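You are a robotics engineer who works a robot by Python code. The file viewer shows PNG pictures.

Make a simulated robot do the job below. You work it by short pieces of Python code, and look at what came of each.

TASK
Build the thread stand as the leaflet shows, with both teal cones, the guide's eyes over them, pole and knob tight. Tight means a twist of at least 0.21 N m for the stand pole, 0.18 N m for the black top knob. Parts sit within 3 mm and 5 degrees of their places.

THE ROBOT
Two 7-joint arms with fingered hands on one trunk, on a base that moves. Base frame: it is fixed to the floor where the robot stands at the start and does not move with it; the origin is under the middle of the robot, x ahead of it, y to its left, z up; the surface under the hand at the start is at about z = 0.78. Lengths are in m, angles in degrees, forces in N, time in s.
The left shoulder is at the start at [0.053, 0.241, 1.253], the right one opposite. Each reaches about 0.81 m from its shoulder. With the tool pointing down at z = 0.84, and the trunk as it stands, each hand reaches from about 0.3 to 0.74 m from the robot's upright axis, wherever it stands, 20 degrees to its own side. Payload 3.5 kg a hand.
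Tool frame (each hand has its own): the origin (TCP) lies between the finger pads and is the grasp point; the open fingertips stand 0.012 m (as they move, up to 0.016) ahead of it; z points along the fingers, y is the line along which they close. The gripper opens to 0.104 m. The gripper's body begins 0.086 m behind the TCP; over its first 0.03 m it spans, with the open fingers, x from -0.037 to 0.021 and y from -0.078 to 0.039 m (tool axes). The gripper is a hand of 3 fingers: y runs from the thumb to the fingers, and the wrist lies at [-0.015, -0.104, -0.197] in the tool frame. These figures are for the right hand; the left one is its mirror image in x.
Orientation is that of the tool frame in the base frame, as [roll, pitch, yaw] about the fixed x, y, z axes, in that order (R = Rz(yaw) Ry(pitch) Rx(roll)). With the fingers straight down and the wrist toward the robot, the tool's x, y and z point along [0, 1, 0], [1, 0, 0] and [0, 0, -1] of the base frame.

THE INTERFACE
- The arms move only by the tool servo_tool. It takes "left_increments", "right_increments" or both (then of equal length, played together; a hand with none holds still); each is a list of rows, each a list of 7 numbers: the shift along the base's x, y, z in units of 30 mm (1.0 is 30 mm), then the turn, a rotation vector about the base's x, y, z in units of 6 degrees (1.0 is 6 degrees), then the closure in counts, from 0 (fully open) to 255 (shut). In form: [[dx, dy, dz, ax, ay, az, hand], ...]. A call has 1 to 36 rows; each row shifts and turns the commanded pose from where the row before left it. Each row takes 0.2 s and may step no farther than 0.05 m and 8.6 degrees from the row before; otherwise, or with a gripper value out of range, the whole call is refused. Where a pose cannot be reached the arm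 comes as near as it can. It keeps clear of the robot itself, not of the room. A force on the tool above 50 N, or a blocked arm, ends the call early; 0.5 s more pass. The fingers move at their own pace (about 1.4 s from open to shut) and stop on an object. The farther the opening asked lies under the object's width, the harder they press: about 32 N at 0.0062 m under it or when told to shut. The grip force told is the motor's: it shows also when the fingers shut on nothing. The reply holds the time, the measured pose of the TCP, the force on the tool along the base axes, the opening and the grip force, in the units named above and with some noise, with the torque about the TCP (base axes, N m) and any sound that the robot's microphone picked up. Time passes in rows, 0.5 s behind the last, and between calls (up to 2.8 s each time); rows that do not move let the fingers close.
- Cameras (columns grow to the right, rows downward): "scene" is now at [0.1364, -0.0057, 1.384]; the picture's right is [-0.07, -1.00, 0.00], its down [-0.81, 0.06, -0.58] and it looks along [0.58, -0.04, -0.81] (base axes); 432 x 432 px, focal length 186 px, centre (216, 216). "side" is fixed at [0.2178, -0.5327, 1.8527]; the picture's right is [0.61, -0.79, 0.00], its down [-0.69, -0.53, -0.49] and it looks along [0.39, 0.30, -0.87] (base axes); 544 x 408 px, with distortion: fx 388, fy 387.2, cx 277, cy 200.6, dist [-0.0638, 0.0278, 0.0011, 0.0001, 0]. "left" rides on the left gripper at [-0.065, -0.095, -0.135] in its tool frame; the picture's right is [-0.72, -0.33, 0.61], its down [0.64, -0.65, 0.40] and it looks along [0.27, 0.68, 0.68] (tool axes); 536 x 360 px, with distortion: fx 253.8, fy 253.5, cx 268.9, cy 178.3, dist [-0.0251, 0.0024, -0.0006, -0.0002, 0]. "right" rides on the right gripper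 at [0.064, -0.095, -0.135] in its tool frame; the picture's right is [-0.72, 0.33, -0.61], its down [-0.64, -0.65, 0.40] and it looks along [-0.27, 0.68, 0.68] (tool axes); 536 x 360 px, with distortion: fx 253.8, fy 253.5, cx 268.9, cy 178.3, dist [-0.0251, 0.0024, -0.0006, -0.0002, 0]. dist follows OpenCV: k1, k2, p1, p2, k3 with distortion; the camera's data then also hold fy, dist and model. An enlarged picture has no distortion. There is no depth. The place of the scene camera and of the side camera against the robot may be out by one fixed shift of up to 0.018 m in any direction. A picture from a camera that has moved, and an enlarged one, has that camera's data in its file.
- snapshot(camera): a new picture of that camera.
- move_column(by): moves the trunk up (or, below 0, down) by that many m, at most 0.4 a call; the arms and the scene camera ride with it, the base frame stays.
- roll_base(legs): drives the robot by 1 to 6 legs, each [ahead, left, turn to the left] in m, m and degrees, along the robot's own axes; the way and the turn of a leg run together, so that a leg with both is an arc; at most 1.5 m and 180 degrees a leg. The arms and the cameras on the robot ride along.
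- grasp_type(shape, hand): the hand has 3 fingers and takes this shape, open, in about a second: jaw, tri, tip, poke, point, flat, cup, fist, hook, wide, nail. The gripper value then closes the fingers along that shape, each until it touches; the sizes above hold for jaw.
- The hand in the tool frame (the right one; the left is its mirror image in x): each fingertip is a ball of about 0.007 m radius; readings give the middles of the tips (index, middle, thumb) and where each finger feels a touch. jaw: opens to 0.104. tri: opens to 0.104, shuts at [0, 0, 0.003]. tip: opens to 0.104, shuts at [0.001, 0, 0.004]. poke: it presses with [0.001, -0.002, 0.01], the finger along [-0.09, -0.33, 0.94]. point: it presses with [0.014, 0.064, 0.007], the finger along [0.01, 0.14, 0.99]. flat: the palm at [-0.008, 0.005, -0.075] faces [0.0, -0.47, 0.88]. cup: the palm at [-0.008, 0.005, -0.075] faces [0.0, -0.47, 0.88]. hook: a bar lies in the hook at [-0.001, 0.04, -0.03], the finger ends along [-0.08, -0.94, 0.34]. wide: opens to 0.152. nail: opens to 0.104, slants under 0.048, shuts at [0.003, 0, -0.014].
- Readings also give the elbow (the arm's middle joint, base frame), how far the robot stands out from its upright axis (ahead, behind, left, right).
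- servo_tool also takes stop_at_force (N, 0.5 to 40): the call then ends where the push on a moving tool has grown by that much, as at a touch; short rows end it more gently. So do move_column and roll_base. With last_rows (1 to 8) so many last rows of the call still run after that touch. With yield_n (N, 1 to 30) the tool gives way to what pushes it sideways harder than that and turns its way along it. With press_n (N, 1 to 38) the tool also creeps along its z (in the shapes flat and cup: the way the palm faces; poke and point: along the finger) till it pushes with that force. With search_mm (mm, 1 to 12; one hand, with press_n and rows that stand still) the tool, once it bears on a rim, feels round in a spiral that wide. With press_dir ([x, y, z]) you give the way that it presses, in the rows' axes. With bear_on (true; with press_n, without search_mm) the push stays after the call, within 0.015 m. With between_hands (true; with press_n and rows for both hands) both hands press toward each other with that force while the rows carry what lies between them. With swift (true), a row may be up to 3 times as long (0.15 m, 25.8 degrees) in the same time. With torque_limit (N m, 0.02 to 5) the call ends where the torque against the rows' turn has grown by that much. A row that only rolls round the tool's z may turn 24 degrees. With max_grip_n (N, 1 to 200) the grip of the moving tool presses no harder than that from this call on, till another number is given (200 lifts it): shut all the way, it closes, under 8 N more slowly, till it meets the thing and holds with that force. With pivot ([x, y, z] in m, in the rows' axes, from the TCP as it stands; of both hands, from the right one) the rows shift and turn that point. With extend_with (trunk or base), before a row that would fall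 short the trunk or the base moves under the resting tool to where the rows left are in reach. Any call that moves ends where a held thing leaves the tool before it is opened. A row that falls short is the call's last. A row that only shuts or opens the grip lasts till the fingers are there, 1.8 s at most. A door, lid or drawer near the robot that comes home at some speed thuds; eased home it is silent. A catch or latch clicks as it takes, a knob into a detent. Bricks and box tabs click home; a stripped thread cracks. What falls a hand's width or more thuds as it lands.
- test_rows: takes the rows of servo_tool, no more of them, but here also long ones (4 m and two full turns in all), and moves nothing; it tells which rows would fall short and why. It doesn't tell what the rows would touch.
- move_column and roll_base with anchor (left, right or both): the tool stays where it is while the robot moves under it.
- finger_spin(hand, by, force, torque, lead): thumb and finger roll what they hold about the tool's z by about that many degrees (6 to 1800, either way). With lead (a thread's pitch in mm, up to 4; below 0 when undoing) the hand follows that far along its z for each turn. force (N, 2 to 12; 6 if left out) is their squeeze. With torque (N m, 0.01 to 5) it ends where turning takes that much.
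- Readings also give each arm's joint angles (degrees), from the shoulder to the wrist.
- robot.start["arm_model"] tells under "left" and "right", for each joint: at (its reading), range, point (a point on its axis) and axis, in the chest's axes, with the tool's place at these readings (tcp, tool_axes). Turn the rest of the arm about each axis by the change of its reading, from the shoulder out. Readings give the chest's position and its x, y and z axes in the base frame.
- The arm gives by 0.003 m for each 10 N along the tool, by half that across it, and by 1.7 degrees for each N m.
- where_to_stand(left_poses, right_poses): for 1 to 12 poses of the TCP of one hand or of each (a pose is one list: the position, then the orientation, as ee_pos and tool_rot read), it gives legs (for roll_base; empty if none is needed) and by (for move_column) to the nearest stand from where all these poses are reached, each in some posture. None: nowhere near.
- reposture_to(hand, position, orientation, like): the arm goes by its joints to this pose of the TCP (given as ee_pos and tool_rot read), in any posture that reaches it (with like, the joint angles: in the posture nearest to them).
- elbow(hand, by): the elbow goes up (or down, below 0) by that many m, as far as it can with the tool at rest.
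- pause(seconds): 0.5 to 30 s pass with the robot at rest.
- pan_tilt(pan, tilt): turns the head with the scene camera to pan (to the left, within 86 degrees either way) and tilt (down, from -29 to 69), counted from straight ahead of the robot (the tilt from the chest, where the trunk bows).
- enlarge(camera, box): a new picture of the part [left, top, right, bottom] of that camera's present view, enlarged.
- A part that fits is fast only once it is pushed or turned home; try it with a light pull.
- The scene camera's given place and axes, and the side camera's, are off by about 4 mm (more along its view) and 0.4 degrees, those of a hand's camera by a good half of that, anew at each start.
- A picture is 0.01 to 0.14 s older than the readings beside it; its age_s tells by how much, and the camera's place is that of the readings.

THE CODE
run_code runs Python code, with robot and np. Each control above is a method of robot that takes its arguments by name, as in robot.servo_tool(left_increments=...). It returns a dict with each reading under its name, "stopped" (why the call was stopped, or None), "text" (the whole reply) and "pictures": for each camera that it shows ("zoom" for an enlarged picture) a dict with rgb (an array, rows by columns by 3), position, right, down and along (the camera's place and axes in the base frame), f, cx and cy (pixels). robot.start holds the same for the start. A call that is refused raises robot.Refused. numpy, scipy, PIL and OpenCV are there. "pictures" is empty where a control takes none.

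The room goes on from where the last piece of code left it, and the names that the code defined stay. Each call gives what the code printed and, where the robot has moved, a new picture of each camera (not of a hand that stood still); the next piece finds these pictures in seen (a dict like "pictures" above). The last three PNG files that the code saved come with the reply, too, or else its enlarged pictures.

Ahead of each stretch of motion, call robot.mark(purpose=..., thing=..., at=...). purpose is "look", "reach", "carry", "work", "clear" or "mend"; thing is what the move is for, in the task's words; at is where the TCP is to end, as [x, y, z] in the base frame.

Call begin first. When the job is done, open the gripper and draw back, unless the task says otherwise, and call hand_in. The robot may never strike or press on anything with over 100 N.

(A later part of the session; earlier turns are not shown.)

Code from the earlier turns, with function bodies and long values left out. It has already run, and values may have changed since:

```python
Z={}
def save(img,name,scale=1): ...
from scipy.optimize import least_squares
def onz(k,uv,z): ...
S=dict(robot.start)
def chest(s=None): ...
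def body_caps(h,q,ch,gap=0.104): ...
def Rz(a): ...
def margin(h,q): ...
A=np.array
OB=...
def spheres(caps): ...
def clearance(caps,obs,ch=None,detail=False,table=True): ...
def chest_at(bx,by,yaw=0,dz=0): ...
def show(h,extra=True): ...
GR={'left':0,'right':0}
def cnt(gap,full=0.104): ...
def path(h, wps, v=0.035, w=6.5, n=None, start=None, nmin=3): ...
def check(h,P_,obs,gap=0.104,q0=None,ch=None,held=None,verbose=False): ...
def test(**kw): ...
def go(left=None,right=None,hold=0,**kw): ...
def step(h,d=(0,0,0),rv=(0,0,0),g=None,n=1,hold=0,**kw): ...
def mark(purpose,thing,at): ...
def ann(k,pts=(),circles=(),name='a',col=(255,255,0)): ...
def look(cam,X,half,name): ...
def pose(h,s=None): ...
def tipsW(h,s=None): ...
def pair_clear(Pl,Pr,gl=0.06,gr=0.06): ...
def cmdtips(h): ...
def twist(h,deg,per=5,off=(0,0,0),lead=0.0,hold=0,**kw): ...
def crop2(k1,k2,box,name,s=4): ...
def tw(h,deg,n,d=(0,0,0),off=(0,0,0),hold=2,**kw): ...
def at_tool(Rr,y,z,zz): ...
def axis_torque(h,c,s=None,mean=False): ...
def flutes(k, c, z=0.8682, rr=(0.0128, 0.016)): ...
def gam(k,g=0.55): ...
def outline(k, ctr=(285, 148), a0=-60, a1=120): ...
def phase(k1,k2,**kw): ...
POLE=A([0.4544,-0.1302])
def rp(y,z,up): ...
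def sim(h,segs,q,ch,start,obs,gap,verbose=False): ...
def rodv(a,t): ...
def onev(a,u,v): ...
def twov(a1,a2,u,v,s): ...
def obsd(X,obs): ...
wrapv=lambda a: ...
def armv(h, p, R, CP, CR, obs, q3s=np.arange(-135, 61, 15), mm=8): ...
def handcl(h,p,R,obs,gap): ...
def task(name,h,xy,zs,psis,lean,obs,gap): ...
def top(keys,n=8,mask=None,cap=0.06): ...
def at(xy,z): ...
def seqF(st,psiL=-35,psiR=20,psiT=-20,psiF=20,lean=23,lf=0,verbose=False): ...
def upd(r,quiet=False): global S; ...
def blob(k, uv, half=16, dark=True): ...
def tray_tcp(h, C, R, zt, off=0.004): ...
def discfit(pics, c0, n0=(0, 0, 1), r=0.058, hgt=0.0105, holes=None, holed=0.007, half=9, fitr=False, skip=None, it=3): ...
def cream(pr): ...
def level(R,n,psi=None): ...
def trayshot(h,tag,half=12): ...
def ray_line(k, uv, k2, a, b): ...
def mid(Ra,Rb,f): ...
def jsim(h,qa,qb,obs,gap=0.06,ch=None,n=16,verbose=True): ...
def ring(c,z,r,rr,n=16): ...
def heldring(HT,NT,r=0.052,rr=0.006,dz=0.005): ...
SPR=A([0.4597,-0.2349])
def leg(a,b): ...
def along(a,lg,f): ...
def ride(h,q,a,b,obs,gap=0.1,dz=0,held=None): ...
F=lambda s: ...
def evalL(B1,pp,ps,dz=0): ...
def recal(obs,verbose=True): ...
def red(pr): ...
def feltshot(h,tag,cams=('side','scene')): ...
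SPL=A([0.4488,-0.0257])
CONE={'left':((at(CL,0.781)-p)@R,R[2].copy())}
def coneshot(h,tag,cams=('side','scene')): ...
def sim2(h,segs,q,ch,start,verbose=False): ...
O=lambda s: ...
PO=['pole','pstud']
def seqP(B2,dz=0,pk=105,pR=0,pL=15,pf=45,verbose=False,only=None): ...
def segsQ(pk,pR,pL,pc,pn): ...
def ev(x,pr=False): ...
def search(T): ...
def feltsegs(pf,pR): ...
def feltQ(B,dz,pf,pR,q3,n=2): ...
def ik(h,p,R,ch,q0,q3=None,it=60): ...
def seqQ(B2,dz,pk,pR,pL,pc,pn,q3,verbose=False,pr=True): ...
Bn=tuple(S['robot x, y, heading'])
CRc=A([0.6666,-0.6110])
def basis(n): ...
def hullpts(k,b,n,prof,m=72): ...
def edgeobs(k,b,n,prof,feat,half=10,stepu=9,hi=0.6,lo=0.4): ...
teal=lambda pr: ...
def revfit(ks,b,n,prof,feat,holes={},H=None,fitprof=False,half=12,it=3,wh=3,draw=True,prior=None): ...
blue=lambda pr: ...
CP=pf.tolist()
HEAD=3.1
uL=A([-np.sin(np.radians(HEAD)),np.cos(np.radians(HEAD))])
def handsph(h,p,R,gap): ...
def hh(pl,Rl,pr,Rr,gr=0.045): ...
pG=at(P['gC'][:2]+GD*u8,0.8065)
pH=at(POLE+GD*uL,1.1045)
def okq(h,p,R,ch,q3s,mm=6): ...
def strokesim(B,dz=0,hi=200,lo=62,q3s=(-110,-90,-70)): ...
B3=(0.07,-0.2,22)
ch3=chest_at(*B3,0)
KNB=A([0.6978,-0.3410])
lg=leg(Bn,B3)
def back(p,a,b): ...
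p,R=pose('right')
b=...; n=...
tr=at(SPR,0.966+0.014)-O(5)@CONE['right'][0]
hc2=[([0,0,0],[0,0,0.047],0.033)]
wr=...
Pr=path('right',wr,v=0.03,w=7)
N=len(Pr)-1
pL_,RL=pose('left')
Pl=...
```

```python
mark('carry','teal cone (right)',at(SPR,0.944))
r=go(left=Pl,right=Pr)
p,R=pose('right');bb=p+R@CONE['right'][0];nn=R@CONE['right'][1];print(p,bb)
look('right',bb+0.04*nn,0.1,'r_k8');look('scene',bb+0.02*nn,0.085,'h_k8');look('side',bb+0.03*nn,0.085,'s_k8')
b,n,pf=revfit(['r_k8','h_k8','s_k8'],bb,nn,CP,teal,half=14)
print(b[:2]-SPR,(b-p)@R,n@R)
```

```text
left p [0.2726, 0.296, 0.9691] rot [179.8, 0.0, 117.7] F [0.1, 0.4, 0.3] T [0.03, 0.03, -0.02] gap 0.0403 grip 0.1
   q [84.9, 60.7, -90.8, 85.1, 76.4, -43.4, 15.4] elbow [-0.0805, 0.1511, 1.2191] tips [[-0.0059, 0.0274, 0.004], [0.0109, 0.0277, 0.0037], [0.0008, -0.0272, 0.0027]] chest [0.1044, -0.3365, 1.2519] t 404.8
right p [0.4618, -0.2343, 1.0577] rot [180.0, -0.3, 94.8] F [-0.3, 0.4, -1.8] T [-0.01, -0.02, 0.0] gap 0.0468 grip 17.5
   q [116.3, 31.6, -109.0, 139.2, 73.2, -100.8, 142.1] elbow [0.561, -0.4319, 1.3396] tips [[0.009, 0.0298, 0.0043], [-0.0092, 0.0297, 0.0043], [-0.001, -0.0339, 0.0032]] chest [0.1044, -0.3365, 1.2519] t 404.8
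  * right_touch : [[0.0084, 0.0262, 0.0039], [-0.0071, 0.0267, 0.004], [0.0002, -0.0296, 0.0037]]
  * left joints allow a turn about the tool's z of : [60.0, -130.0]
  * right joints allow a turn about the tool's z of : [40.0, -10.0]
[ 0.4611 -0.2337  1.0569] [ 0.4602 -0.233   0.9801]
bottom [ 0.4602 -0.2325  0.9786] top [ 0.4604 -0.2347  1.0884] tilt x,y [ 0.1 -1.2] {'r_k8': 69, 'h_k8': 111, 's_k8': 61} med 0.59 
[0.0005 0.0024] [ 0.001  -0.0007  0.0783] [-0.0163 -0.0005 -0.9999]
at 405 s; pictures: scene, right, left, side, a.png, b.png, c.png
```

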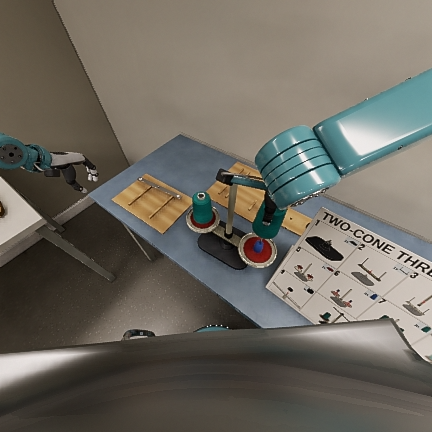

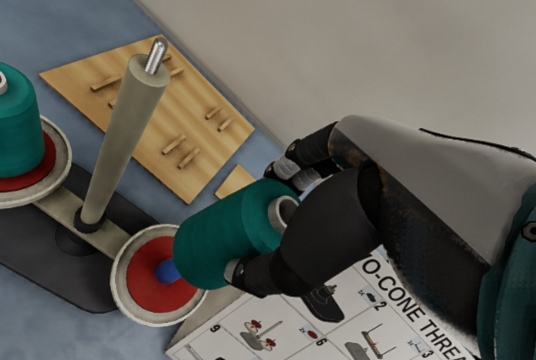

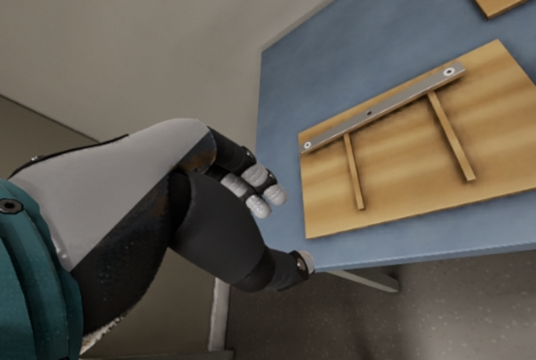

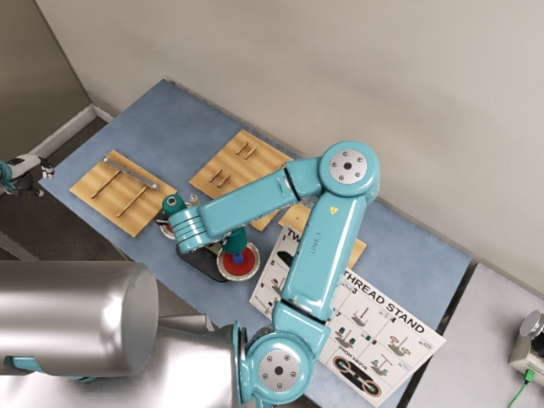

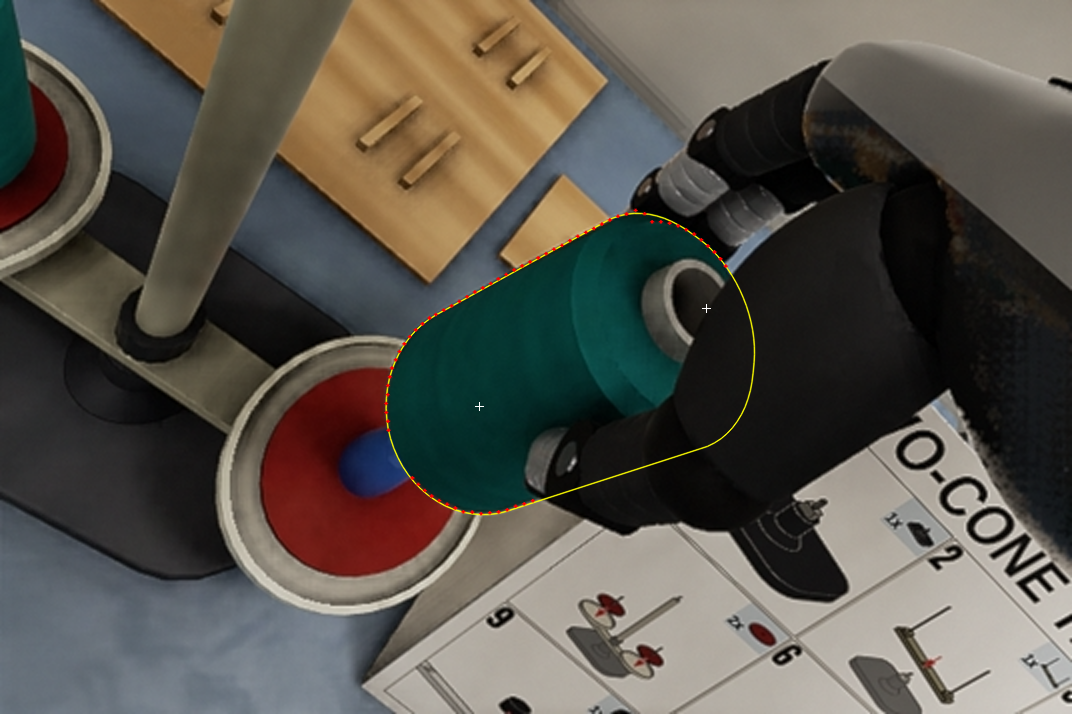

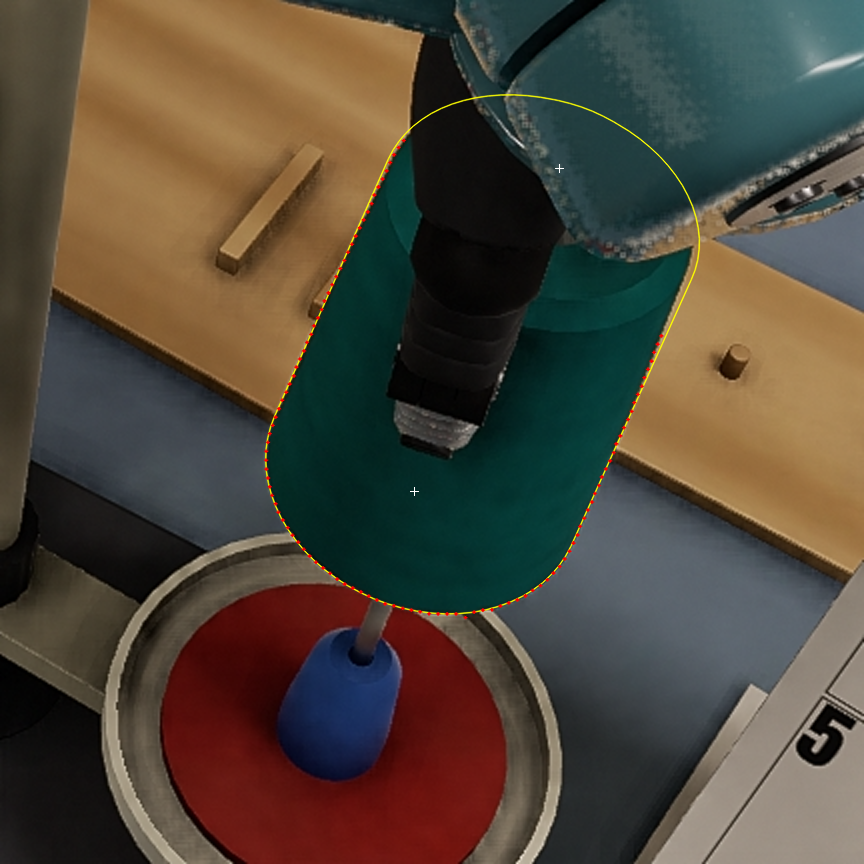

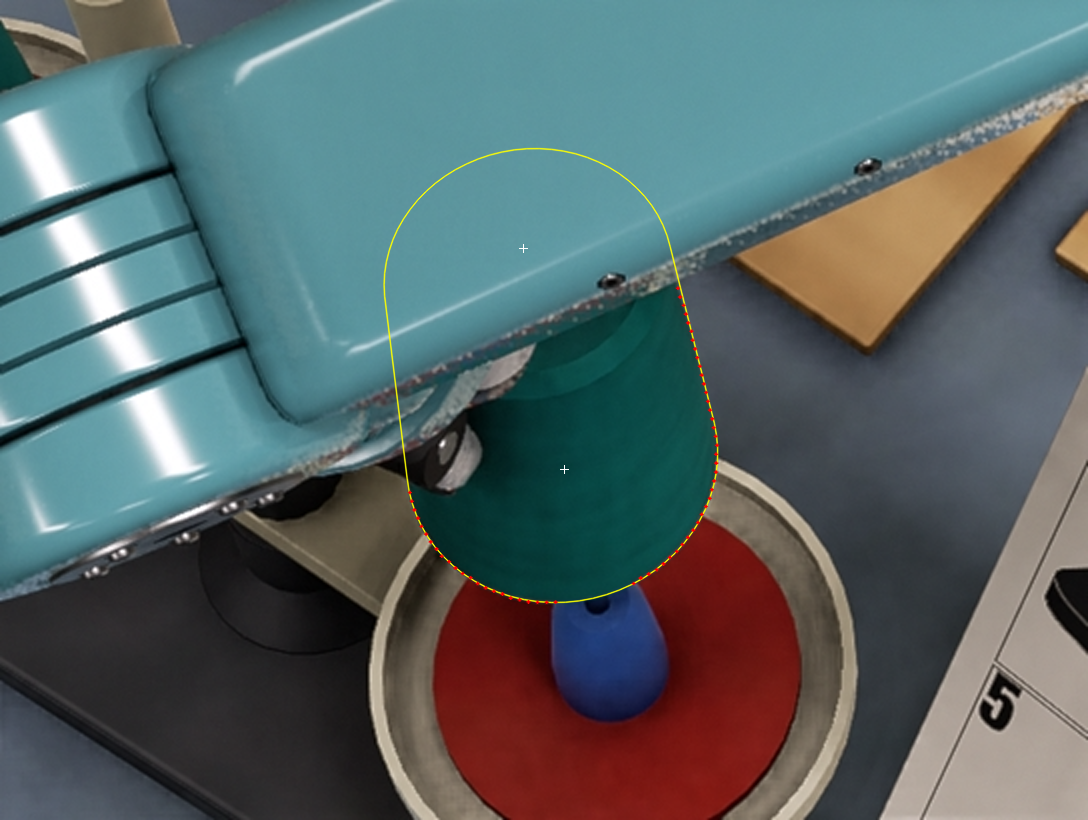

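```python
CONE['right']=((b-p)@R,n@R)
Rt=level(O(5),O(5)@CONE['right'][1],5)
t1=at(SPR,0.962)-Rt@CONE['right'][0];t2=at(SPR,0.915)-Rt@CONE['right'][0]
Pr=path('right',[(t1,Rt,None),(t2,Rt,None)],n=7);check('right',Pr,PO,gap=0.055,held=hc2)
r=go(right=Pr)
p,R=pose('right');bb=p+R@CONE['right'][0];nn=R@CONE['right'][1];print(p,bb)
look('right',bb+0.04*nn,0.1,'r_k9');look('scene',bb+0.02*nn,0.085,'h_k9');look('side',bb+0.03*nn,0.085,'s_k9')
b,n,pf=revfit(['r_k9','h_k9','s_k9'],bb,nn,CP,teal,half=12,draw=False)
e=SPR-b[:2];print(e,(b-p)@R,n@R)
if np.linalg.norm(e)<0.003 and abs(b[2]-0.915)<0.004:
    e=0.7*e
    Pr=path('right',[(p+[e[0],e[1],-0.008],None,None),(p+[e[0],e[1],0.864-b[2]],None,None)],n=12)
    r=go(right=Pr,stop_at_force=3.0)
    p,R=pose('right');bb=p+R@CONE['right'][0];nn=R@CONE['right'][1];print(p,bb)
    look('right',bb+0.04*nn,0.1,'r_k10');look('scene',bb+0.02*nn,0.085,'h_k10');look('side',bb+0.03*nn,0.085,'s_k10')
    b,n,pf=revfit(['r_k10','h_k10','s_k10'],bb,nn,CP,teal,half=12)
```

```text
rows 7 min clearance ((0.05, 'leafF', 'held'), 5, True) ik fails [] end q [ 108.   28. -117.  137.   63.  -99.  147.] elbow [ 0.564 -0.41   1.3  ]
right p [0.4589, -0.2353, 0.9929] rot [179.7, 1.1, 95.2] F [-0.6, 0.1, -1.1] T [-0.02, -0.05, 0.0] gap 0.0469 grip 18.3
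   q [107.4, 28.2, -116.2, 137.2, 62.0, -100.0, 146.4] elbow [0.5628, -0.4101, 1.2961] tips [[0.009, 0.0298, 0.0043], [-0.0092, 0.0297, 0.0043], [-0.0004, -0.0337, 0.0028]] chest [0.1044, -0.3363, 1.2519] t 406.6
  * right_touch : [[0.0078, 0.0263, 0.0039], [-0.0078, 0.0272, 0.0039], [0.0015, -0.0296, 0.0025]]
  * right joints allow a turn about the tool's z of : [30.0, -20.0]
[ 0.4596 -0.2342  0.9927] [ 0.4593 -0.2346  0.9144]
bottom [ 0.4597 -0.2344  0.9144] top [ 0.4581 -0.2345  1.0242] tilt x,y [-0.8 -0. ] {'r_k9': 70, 'h_k9': 75, 's_k9': 69} med 0.68 
[-0.     -0.0005] [ 0.0012 -0.0003  0.0783] [-0.0177 -0.0094 -0.9998]
STOPPED: stopped in row 12 (right hand): the force on the tool changed by as much as was asked; the commanded pose now lies on the row's line, as far along as the tool got
right p [0.4599, -0.236, 0.9474] rot [179.6, 1.0, 95.1] F [-0.5, 0.2, -0.8] T [-0.03, -0.01, 0.02] gap 0.0469 grip 17.9
   q [101.1, 26.2, -122.1, 133.6, 53.5, -97.6, 149.0] elbow [0.5633, -0.4028, 1.2679] tips [[0.009, 0.0298, 0.0043], [-0.0092, 0.0297, 0.0043], [-0.0004, -0.0337, 0.0028]] chest [0.1028, -0.3378, 1.2558] t 409.6
  * right_touch : [[0.0077, 0.0267, 0.0039], [-0.0073, 0.0259, 0.0037], [0.0004, -0.0292, 0.0027]]
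  * right joints allow a turn about the tool's z of : [30.0, -90.0]
  * stopped in row 12 (right hand) : the force on the tool changed by as much as was asked; the commanded pose now lies on the row's line, as far along as the tool got
[ 0.46   -0.2355  0.9468] [ 0.4598 -0.2358  0.8685]
bottom [ 0.4604 -0.2351  0.8681] top [ 0.4592 -0.2353  0.9779] tilt x,y [-0.6 -0.1] {'r_k10': 75, 'h_k10': 55, 's_k10': 65} med 0.66
at 410 s; pictures: scene, right, side, a.png, b.png, c.png
```

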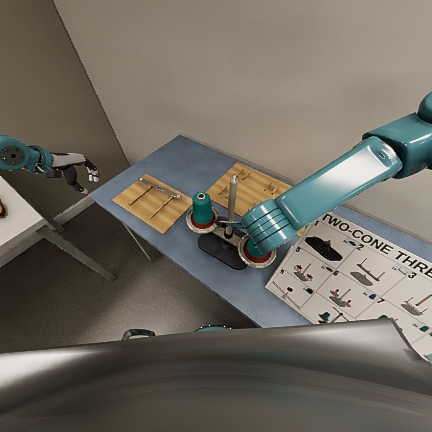

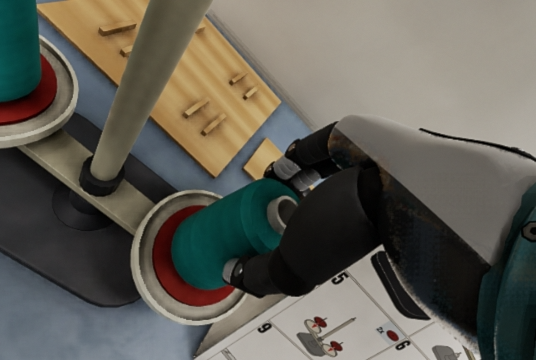

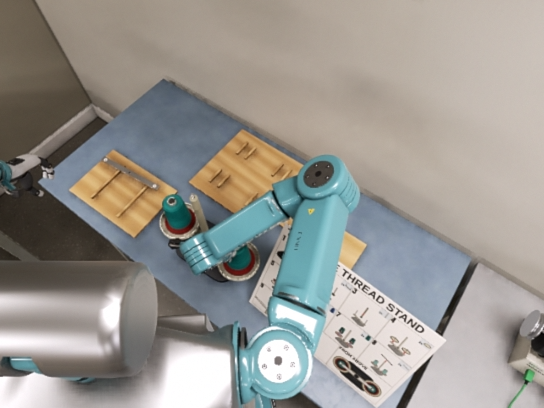

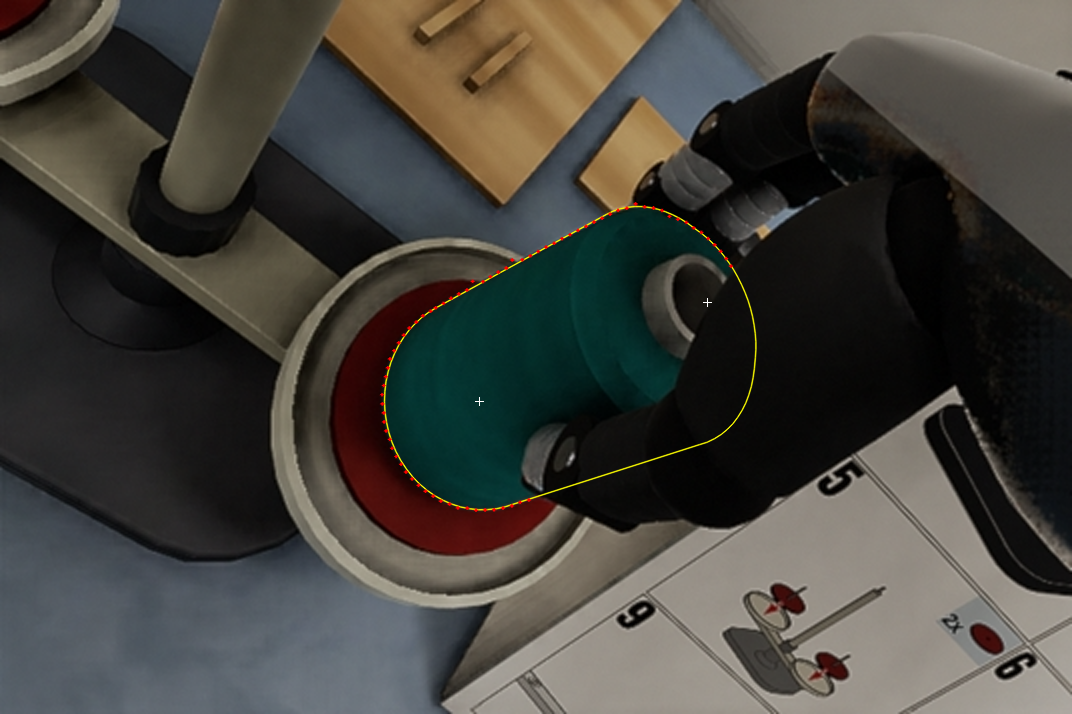

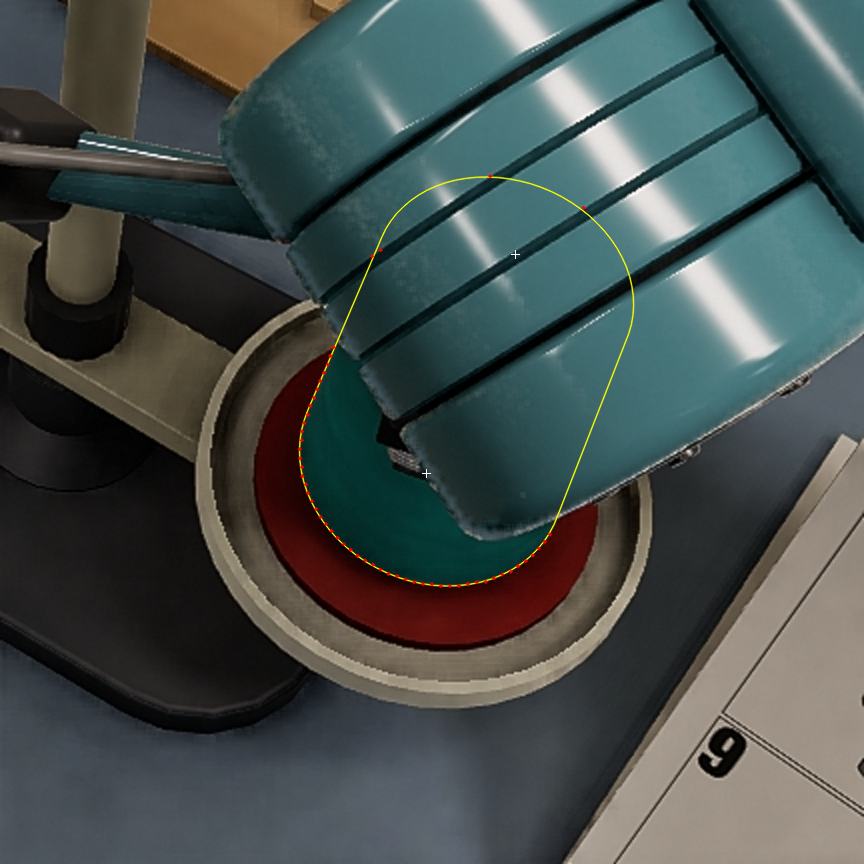

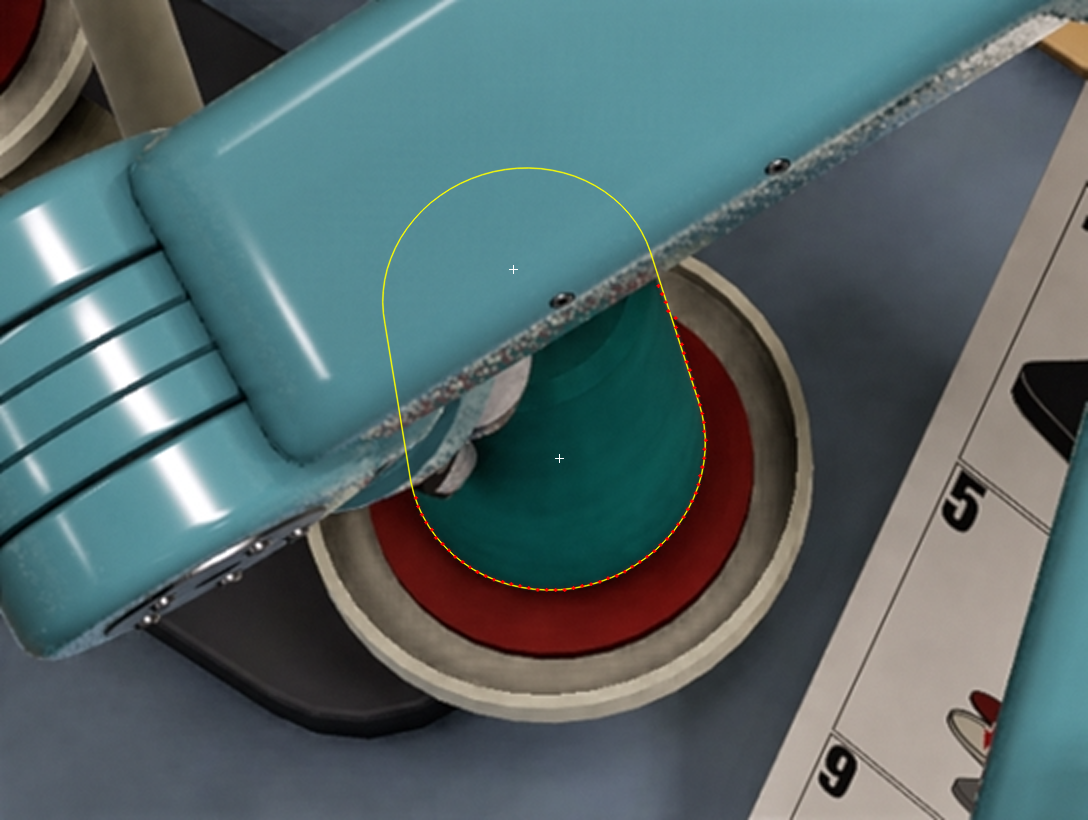

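```python
mark('clear','teal cone (right)',at(SPR,1.02))
r=step('right',g=cnt(0.08),n=1)
p,R=pose('right');gk=cnt(0.046);PN_=-85
Pr=path('right',[(at(p[:2],1.01),O(5),None),(at((0.55,-0.245),1.075),O(-10),None),(at((0.665,-0.30),1.045),O(-46),gk),(at(KNB,0.96),O(PN_),gk),(at(KNB,0.832),O(PN_),gk)],v=0.035,w=7.5)
q=check('right',Pr[3:],PO+['cR'],gap=0.07);test(right=Pr)
ch=chest()
for q3 in(-95,-105,-115,-125):
    qs=okq('right',at(KNB,0.80),O(PN_),ch,[q3],mm=1)
    if qs: print(q3,qs[0].round(0),clearance(body_caps('right',qs[0],ch,0.046),PO,ch,table=False))
```

```text
right p [0.4599, -0.236, 0.9474] rot [179.7, 1.1, 95.2] F [-0.4, -0.6, 0.1] T [0.01, 0.0, 0.0] gap 0.0814 grip 0.1
   q [101.1, 26.2, -122.1, 133.6, 53.6, -97.6, 149.0] elbow [0.5634, -0.3994, 1.2641] tips [[0.0093, 0.0465, 0.0044], [-0.0091, 0.0456, 0.0037], [0.0006, -0.0487, 0.0029]] chest [0.1029, -0.3377, 1.2558] t 411.0
  * left_mean force : [-0.04, -0.01, -0.2]
  * right_mean force : [0.19, -0.12, 0.09]
  * right joints allow a turn about the tool's z of : [30.0, -90.0]
rows 18 min clearance ((0.051, 'cR', 'th2'), 0, True) ik fails [] end q [  84.   34. -118.   62.   83.  -89.  160.] elbow [ 0.567 -0.444  1.187]
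every row is in reach
-95 [ 69.  33. -95.  55.  65. -95. 155.] (0.017, 'leafB', 'elbow')
-105 [  73.   33. -105.   55.   73.  -91.  156.] (0.028, 'leafB', 'elbow')
-115 [  78.   31. -115.   55.   81.  -87.  157.] (0.038, 'leafB', 'elbow')
-125 [  82.   29. -125.   55.   88.  -83.  158.] (0.042, 'leafB', 'fore')
at 411 s; pictures: scene, right, side
```

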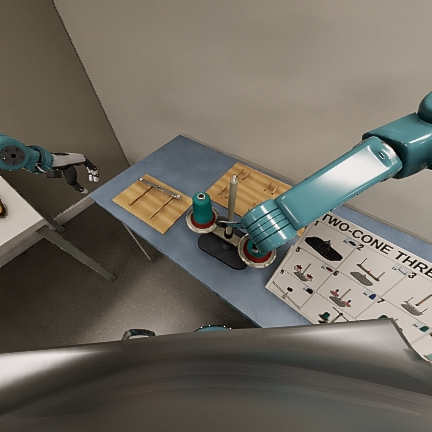

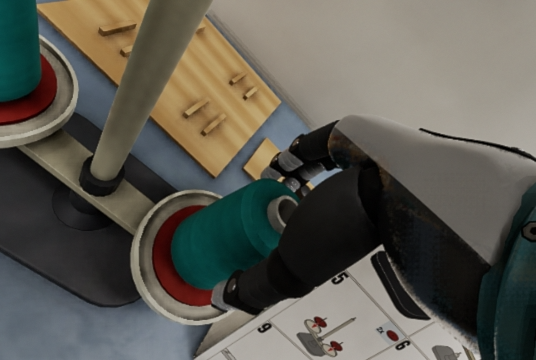

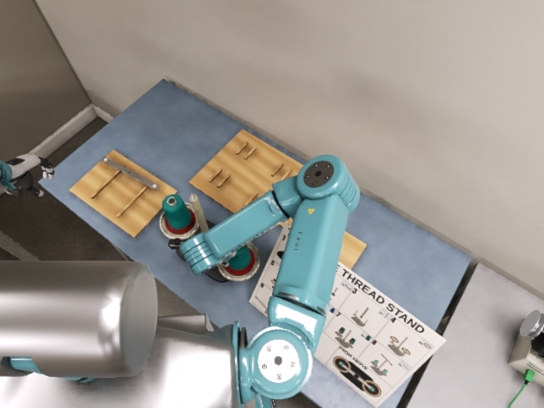

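```python
mark('reach','black top knob',at(KNB,0.8015))
r=go(right=Pr)
p,R=pose('right');print(p,clearance(body_caps('right',A(S['right_joint angles'],float),chest(),0.046),PO,chest(),detail=True,table=False))
look('right',at(KNB,0.797),0.03,'r_n1');look('side',at(KNB,0.797),0.03,'s_n1')
for k,nm in(('r_n1','a'),('s_n1','b')): ann(k,[at(KNB,0.805)],[(at(KNB,0.805),0.015,(0,0,1)),(at(KNB,0.787),0.015,(0,0,1))],name=nm)
im=Z['r_n1']['rgb'].astype(float);save(np.clip((im/255)**0.5*300,0,255).astype(np.uint8),'c',2)
```

```text
right p [0.6949, -0.3399, 0.8299] rot [-179.8, 0.2, 4.9] F [0.3, -0.2, 0.0] T [-0.01, 0.0, 0.03] gap 0.0457 grip 0.0
   q [83.2, 34.5, -117.1, 63.0, 82.6, -89.7, 160.0] elbow [0.5691, -0.4448, 1.1833] tips [[0.0088, 0.03, 0.0038], [-0.0097, 0.0294, 0.0037], [-0.0002, -0.0317, 0.0035]] chest [0.1041, -0.3378, 1.255] t 415.6
  * right joints allow a turn about the tool's z of : [40.0, -140.0]
[ 0.6953 -0.3402  0.8316] [(0.055, 'leafB', 'fore'), (0.055, 'leafF', 'fore'), (0.107, 'wall', 'cam'), (0.187, 'pole', 'wrist')]
at 416 s; pictures: scene, right, side, a.png, b.png, c.png
```

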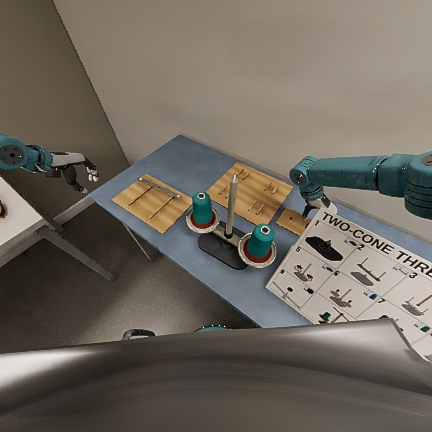

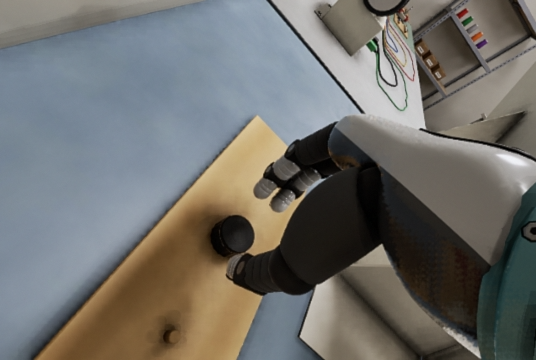

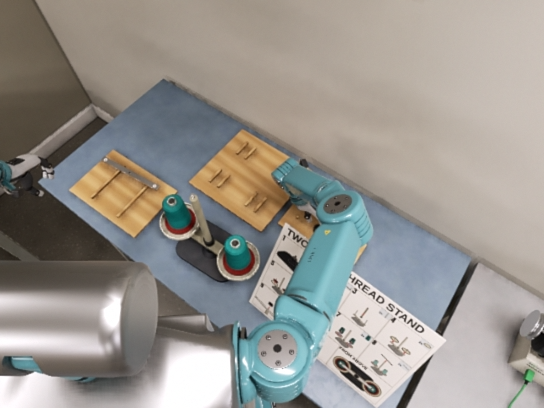

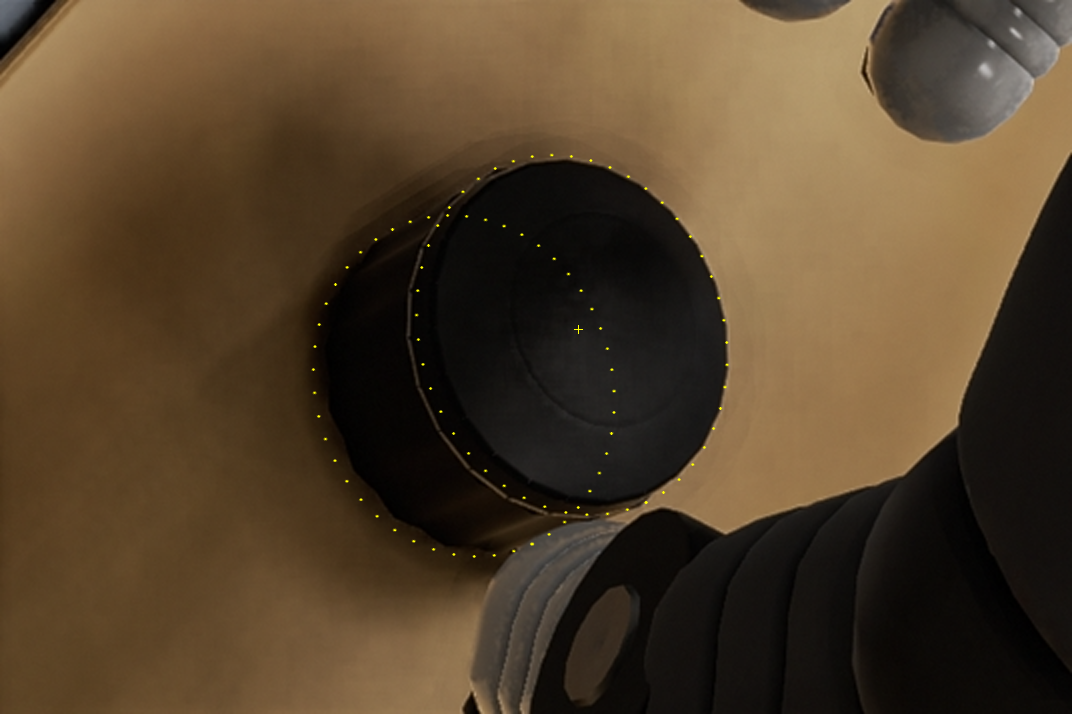

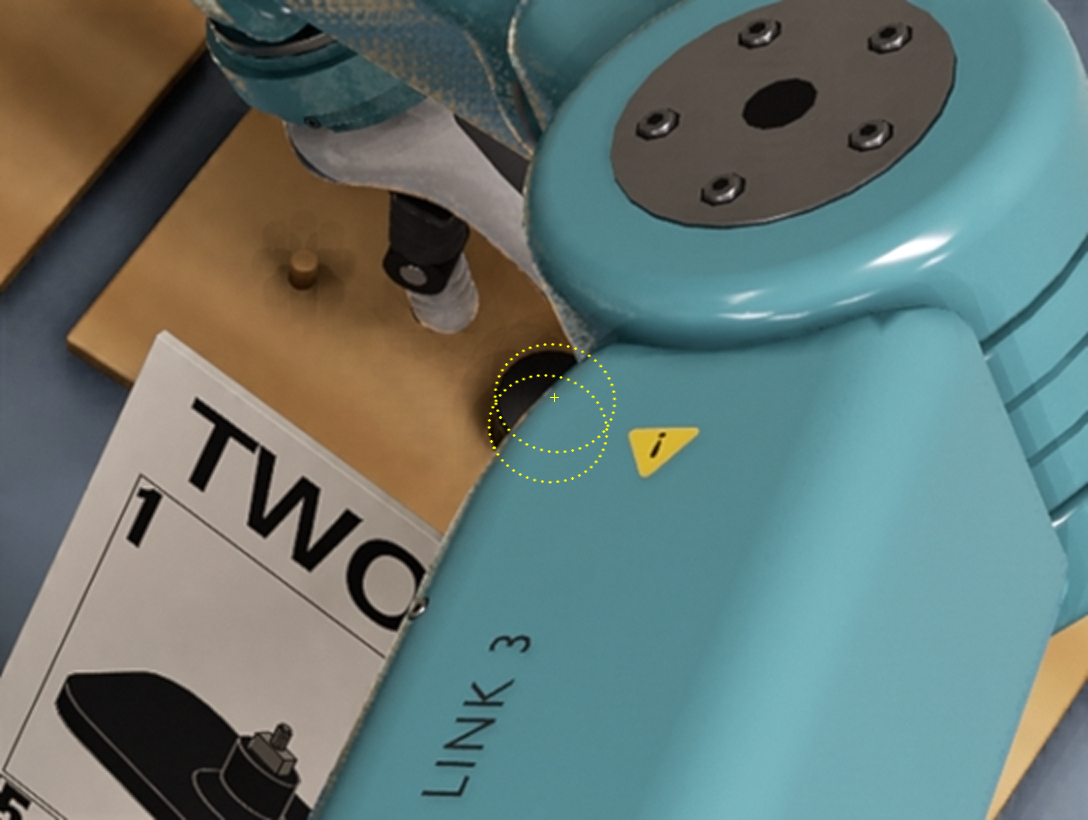

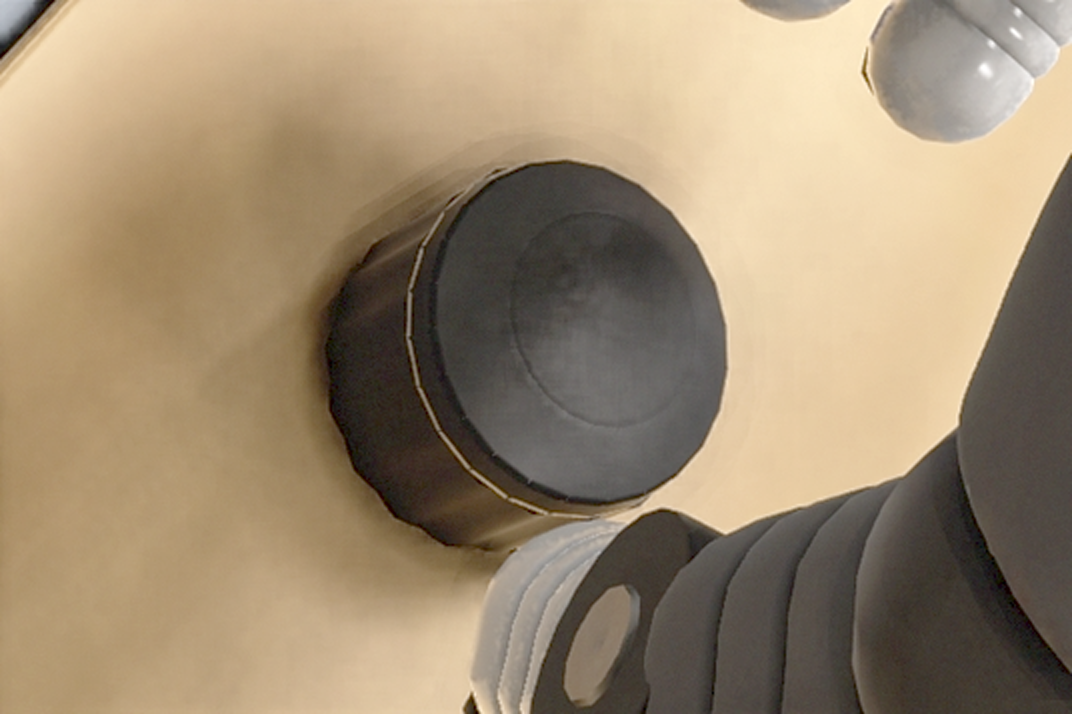

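```python
top=[(409,330),(413,280),(425,240),(450,202),(415,375),(436,425),(470,470),(520,503),(580,517),(620,510)]
bot=[(326,350),(331,405),(352,465),(395,517),(445,545),(370,248),(335,292)]
def f(x): return [np.linalg.norm(onz('r_n1',uv,x[3])[:2]-x[:2])-x[2] for uv in top]+[np.linalg.norm(onz('r_n1',uv,0.787)[:2]-x[:2])-x[2] for uv in bot]
s=least_squares(f,[*KNB,0.015,0.802],x_scale=0.001);print(s.x,(s.fun*1000).round(1))
cap=[(726,345),(715,265),(680,212),(620,173),(560,160),(715,430),(690,470)]
def f2(x): return [np.linalg.norm(onz('r_n1',uv,x[1])[:2]-s.x[:2])-x[0] for uv in cap]
s2=least_squares(f2,[0.014,0.805],x_scale=0.001);print(s2.x,(s2.fun*1000).round(1))
inner=[(512,300),(530,375),(600,427),(590,213),(540,235),(660,408)]
def f3(x): return [np.linalg.norm(onz('r_n1',uv,x[1])[:2]-s.x[:2])-x[0] for uv in inner]
s3=least_squares(f3,[0.008,0.807],x_scale=0.001);print(s3.x,(s3.fun*1000).round(1))
```

```text
[ 0.6973 -0.3421  0.0151  0.8017] [-0.1 -0.1 -0.  -0.   0.1  0.1  0.1 -0.  -0.  -0.1 -0.1 -0.2 -0.   0.1  0.1 -0.   0.4]
[0.0145 0.8047] [-0.5  0.3  0.2 -0.3 -0.3  0.1  0.4]
[0.0088 0.8071] [-0.2  0.1  0.3  0.  -0.2 -0. ]
at 416 s; pictures: none, as the robot has not moved
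```

```python
KNB=s.x[:2].copy()
Pr=path('right',[(at(KNB,0.815),O(PN_),None),(at(KNB,0.8015),O(PN_),None)],n=4)
r=go(right=Pr)
p,R=pose('right');print(p,tipsW('right'))
look('right',at(KNB,0.797),0.03,'r_n2');ann('r_n2',[at(KNB,0.807)],[(at(KNB,0.8017),0.0151,(0,0,1)),(at(KNB,0.787),0.0151,(0,0,1))],name='a')
```

```text
right p [0.7002, -0.3422, 0.8004] rot [180.0, -0.5, 5.0] F [0.0, 0.8, 0.7] T [-0.02, 0.0, -0.01] gap 0.0457 grip 0.1
   q [78.7, 31.5, -116.7, 56.0, 81.4, -86.5, 158.2] elbow [0.5604, -0.4352, 1.1627] tips [[0.0088, 0.03, 0.0038], [-0.0097, 0.0294, 0.0037], [-0.0002, -0.0317, 0.0035]] chest [0.1041, -0.3378, 1.2549] t 416.9
  * right joints allow a turn about the tool's z of : [30.0, -220.0]
[ 0.7    -0.3421  0.8014] [array([ 0.7114, -0.3712,  0.7977]), array([ 0.6929, -0.3722,  0.7976]), array([ 0.697 , -0.3105,  0.7979])]
at 417 s; pictures: scene, right, side, a.png
```

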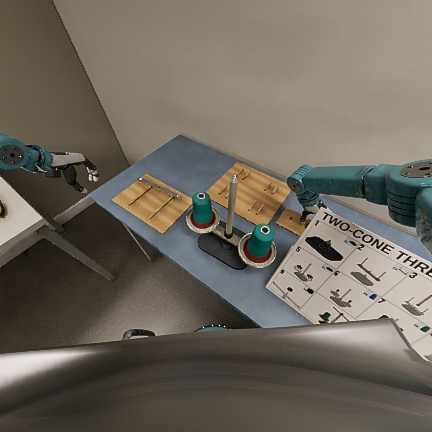

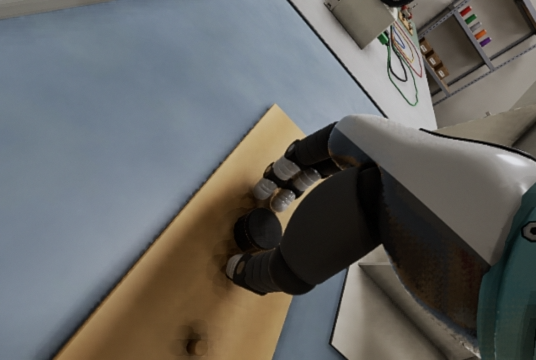

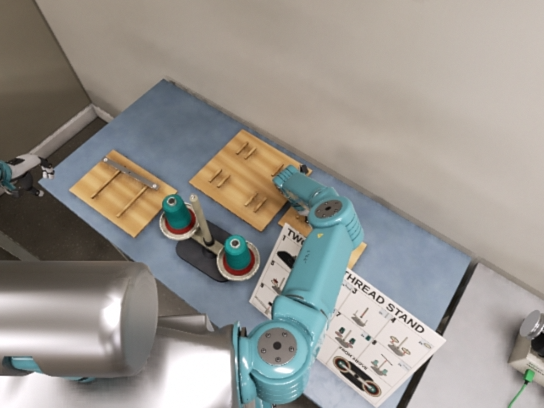

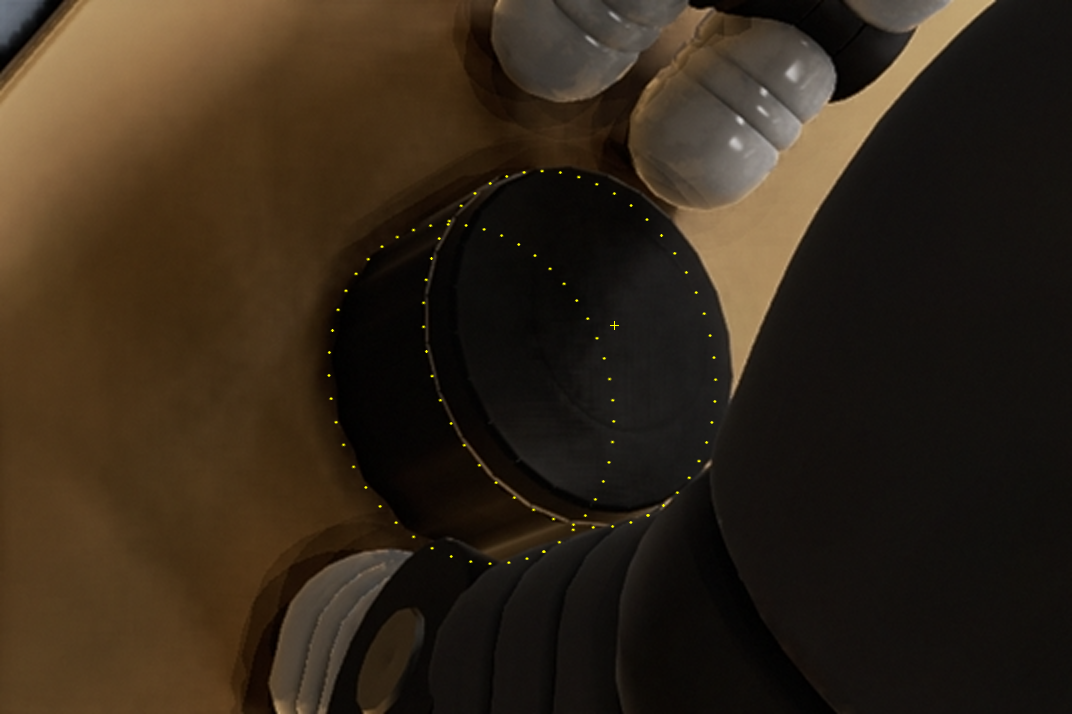

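```python
rw=[[-0.0025/0.03,0,0,0,0,0,cnt(0.04)],[0,0,0,0,0,0,cnt(0.015)]]
r=upd(robot.servo_tool(right_increments=rw,max_grip_n=12));GR['right']=cnt(0.015);show('right');print(S['right_touch'])
p,R=pose('right');print(p,tipsW('right'))
look('right',at(KNB,0.797),0.03,'r_n3');ann('r_n3',[at(KNB,0.807)],[(at(KNB,0.8017),0.0151,(0,0,1)),(at(KNB,0.787),0.0151,(0,0,1))],name='a')
```

```text
right p [0.6979, -0.3423, 0.7997] rot [180.0, -0.5, 5.0] F [0.0, 1.0, -0.5] T [0.03, 0.03, -0.01] gap 0.024 grip 12.5
   q [78.8, 31.8, -116.7, 56.9, 81.3, -86.6, 158.8] elbow [0.5594, -0.4355, 1.159] tips [[0.0093, 0.0178, 0.004], [-0.009, 0.0185, 0.0032], [-0.0002, -0.0185, 0.002]] chest [0.1041, -0.3378, 1.2549] t 418.4
[[0.0069, 0.0127, 0.0044], [-0.0084, 0.0141, 0.0038], [-0.001, -0.0131, 0.0028]]
[ 0.6978 -0.3424  0.8014] [array([ 0.7087, -0.3593,  0.7974]), array([ 0.6905, -0.3616,  0.7981]), array([ 0.696 , -0.3239,  0.7994])]
at 418 s; pictures: scene, right, side, a.png
```

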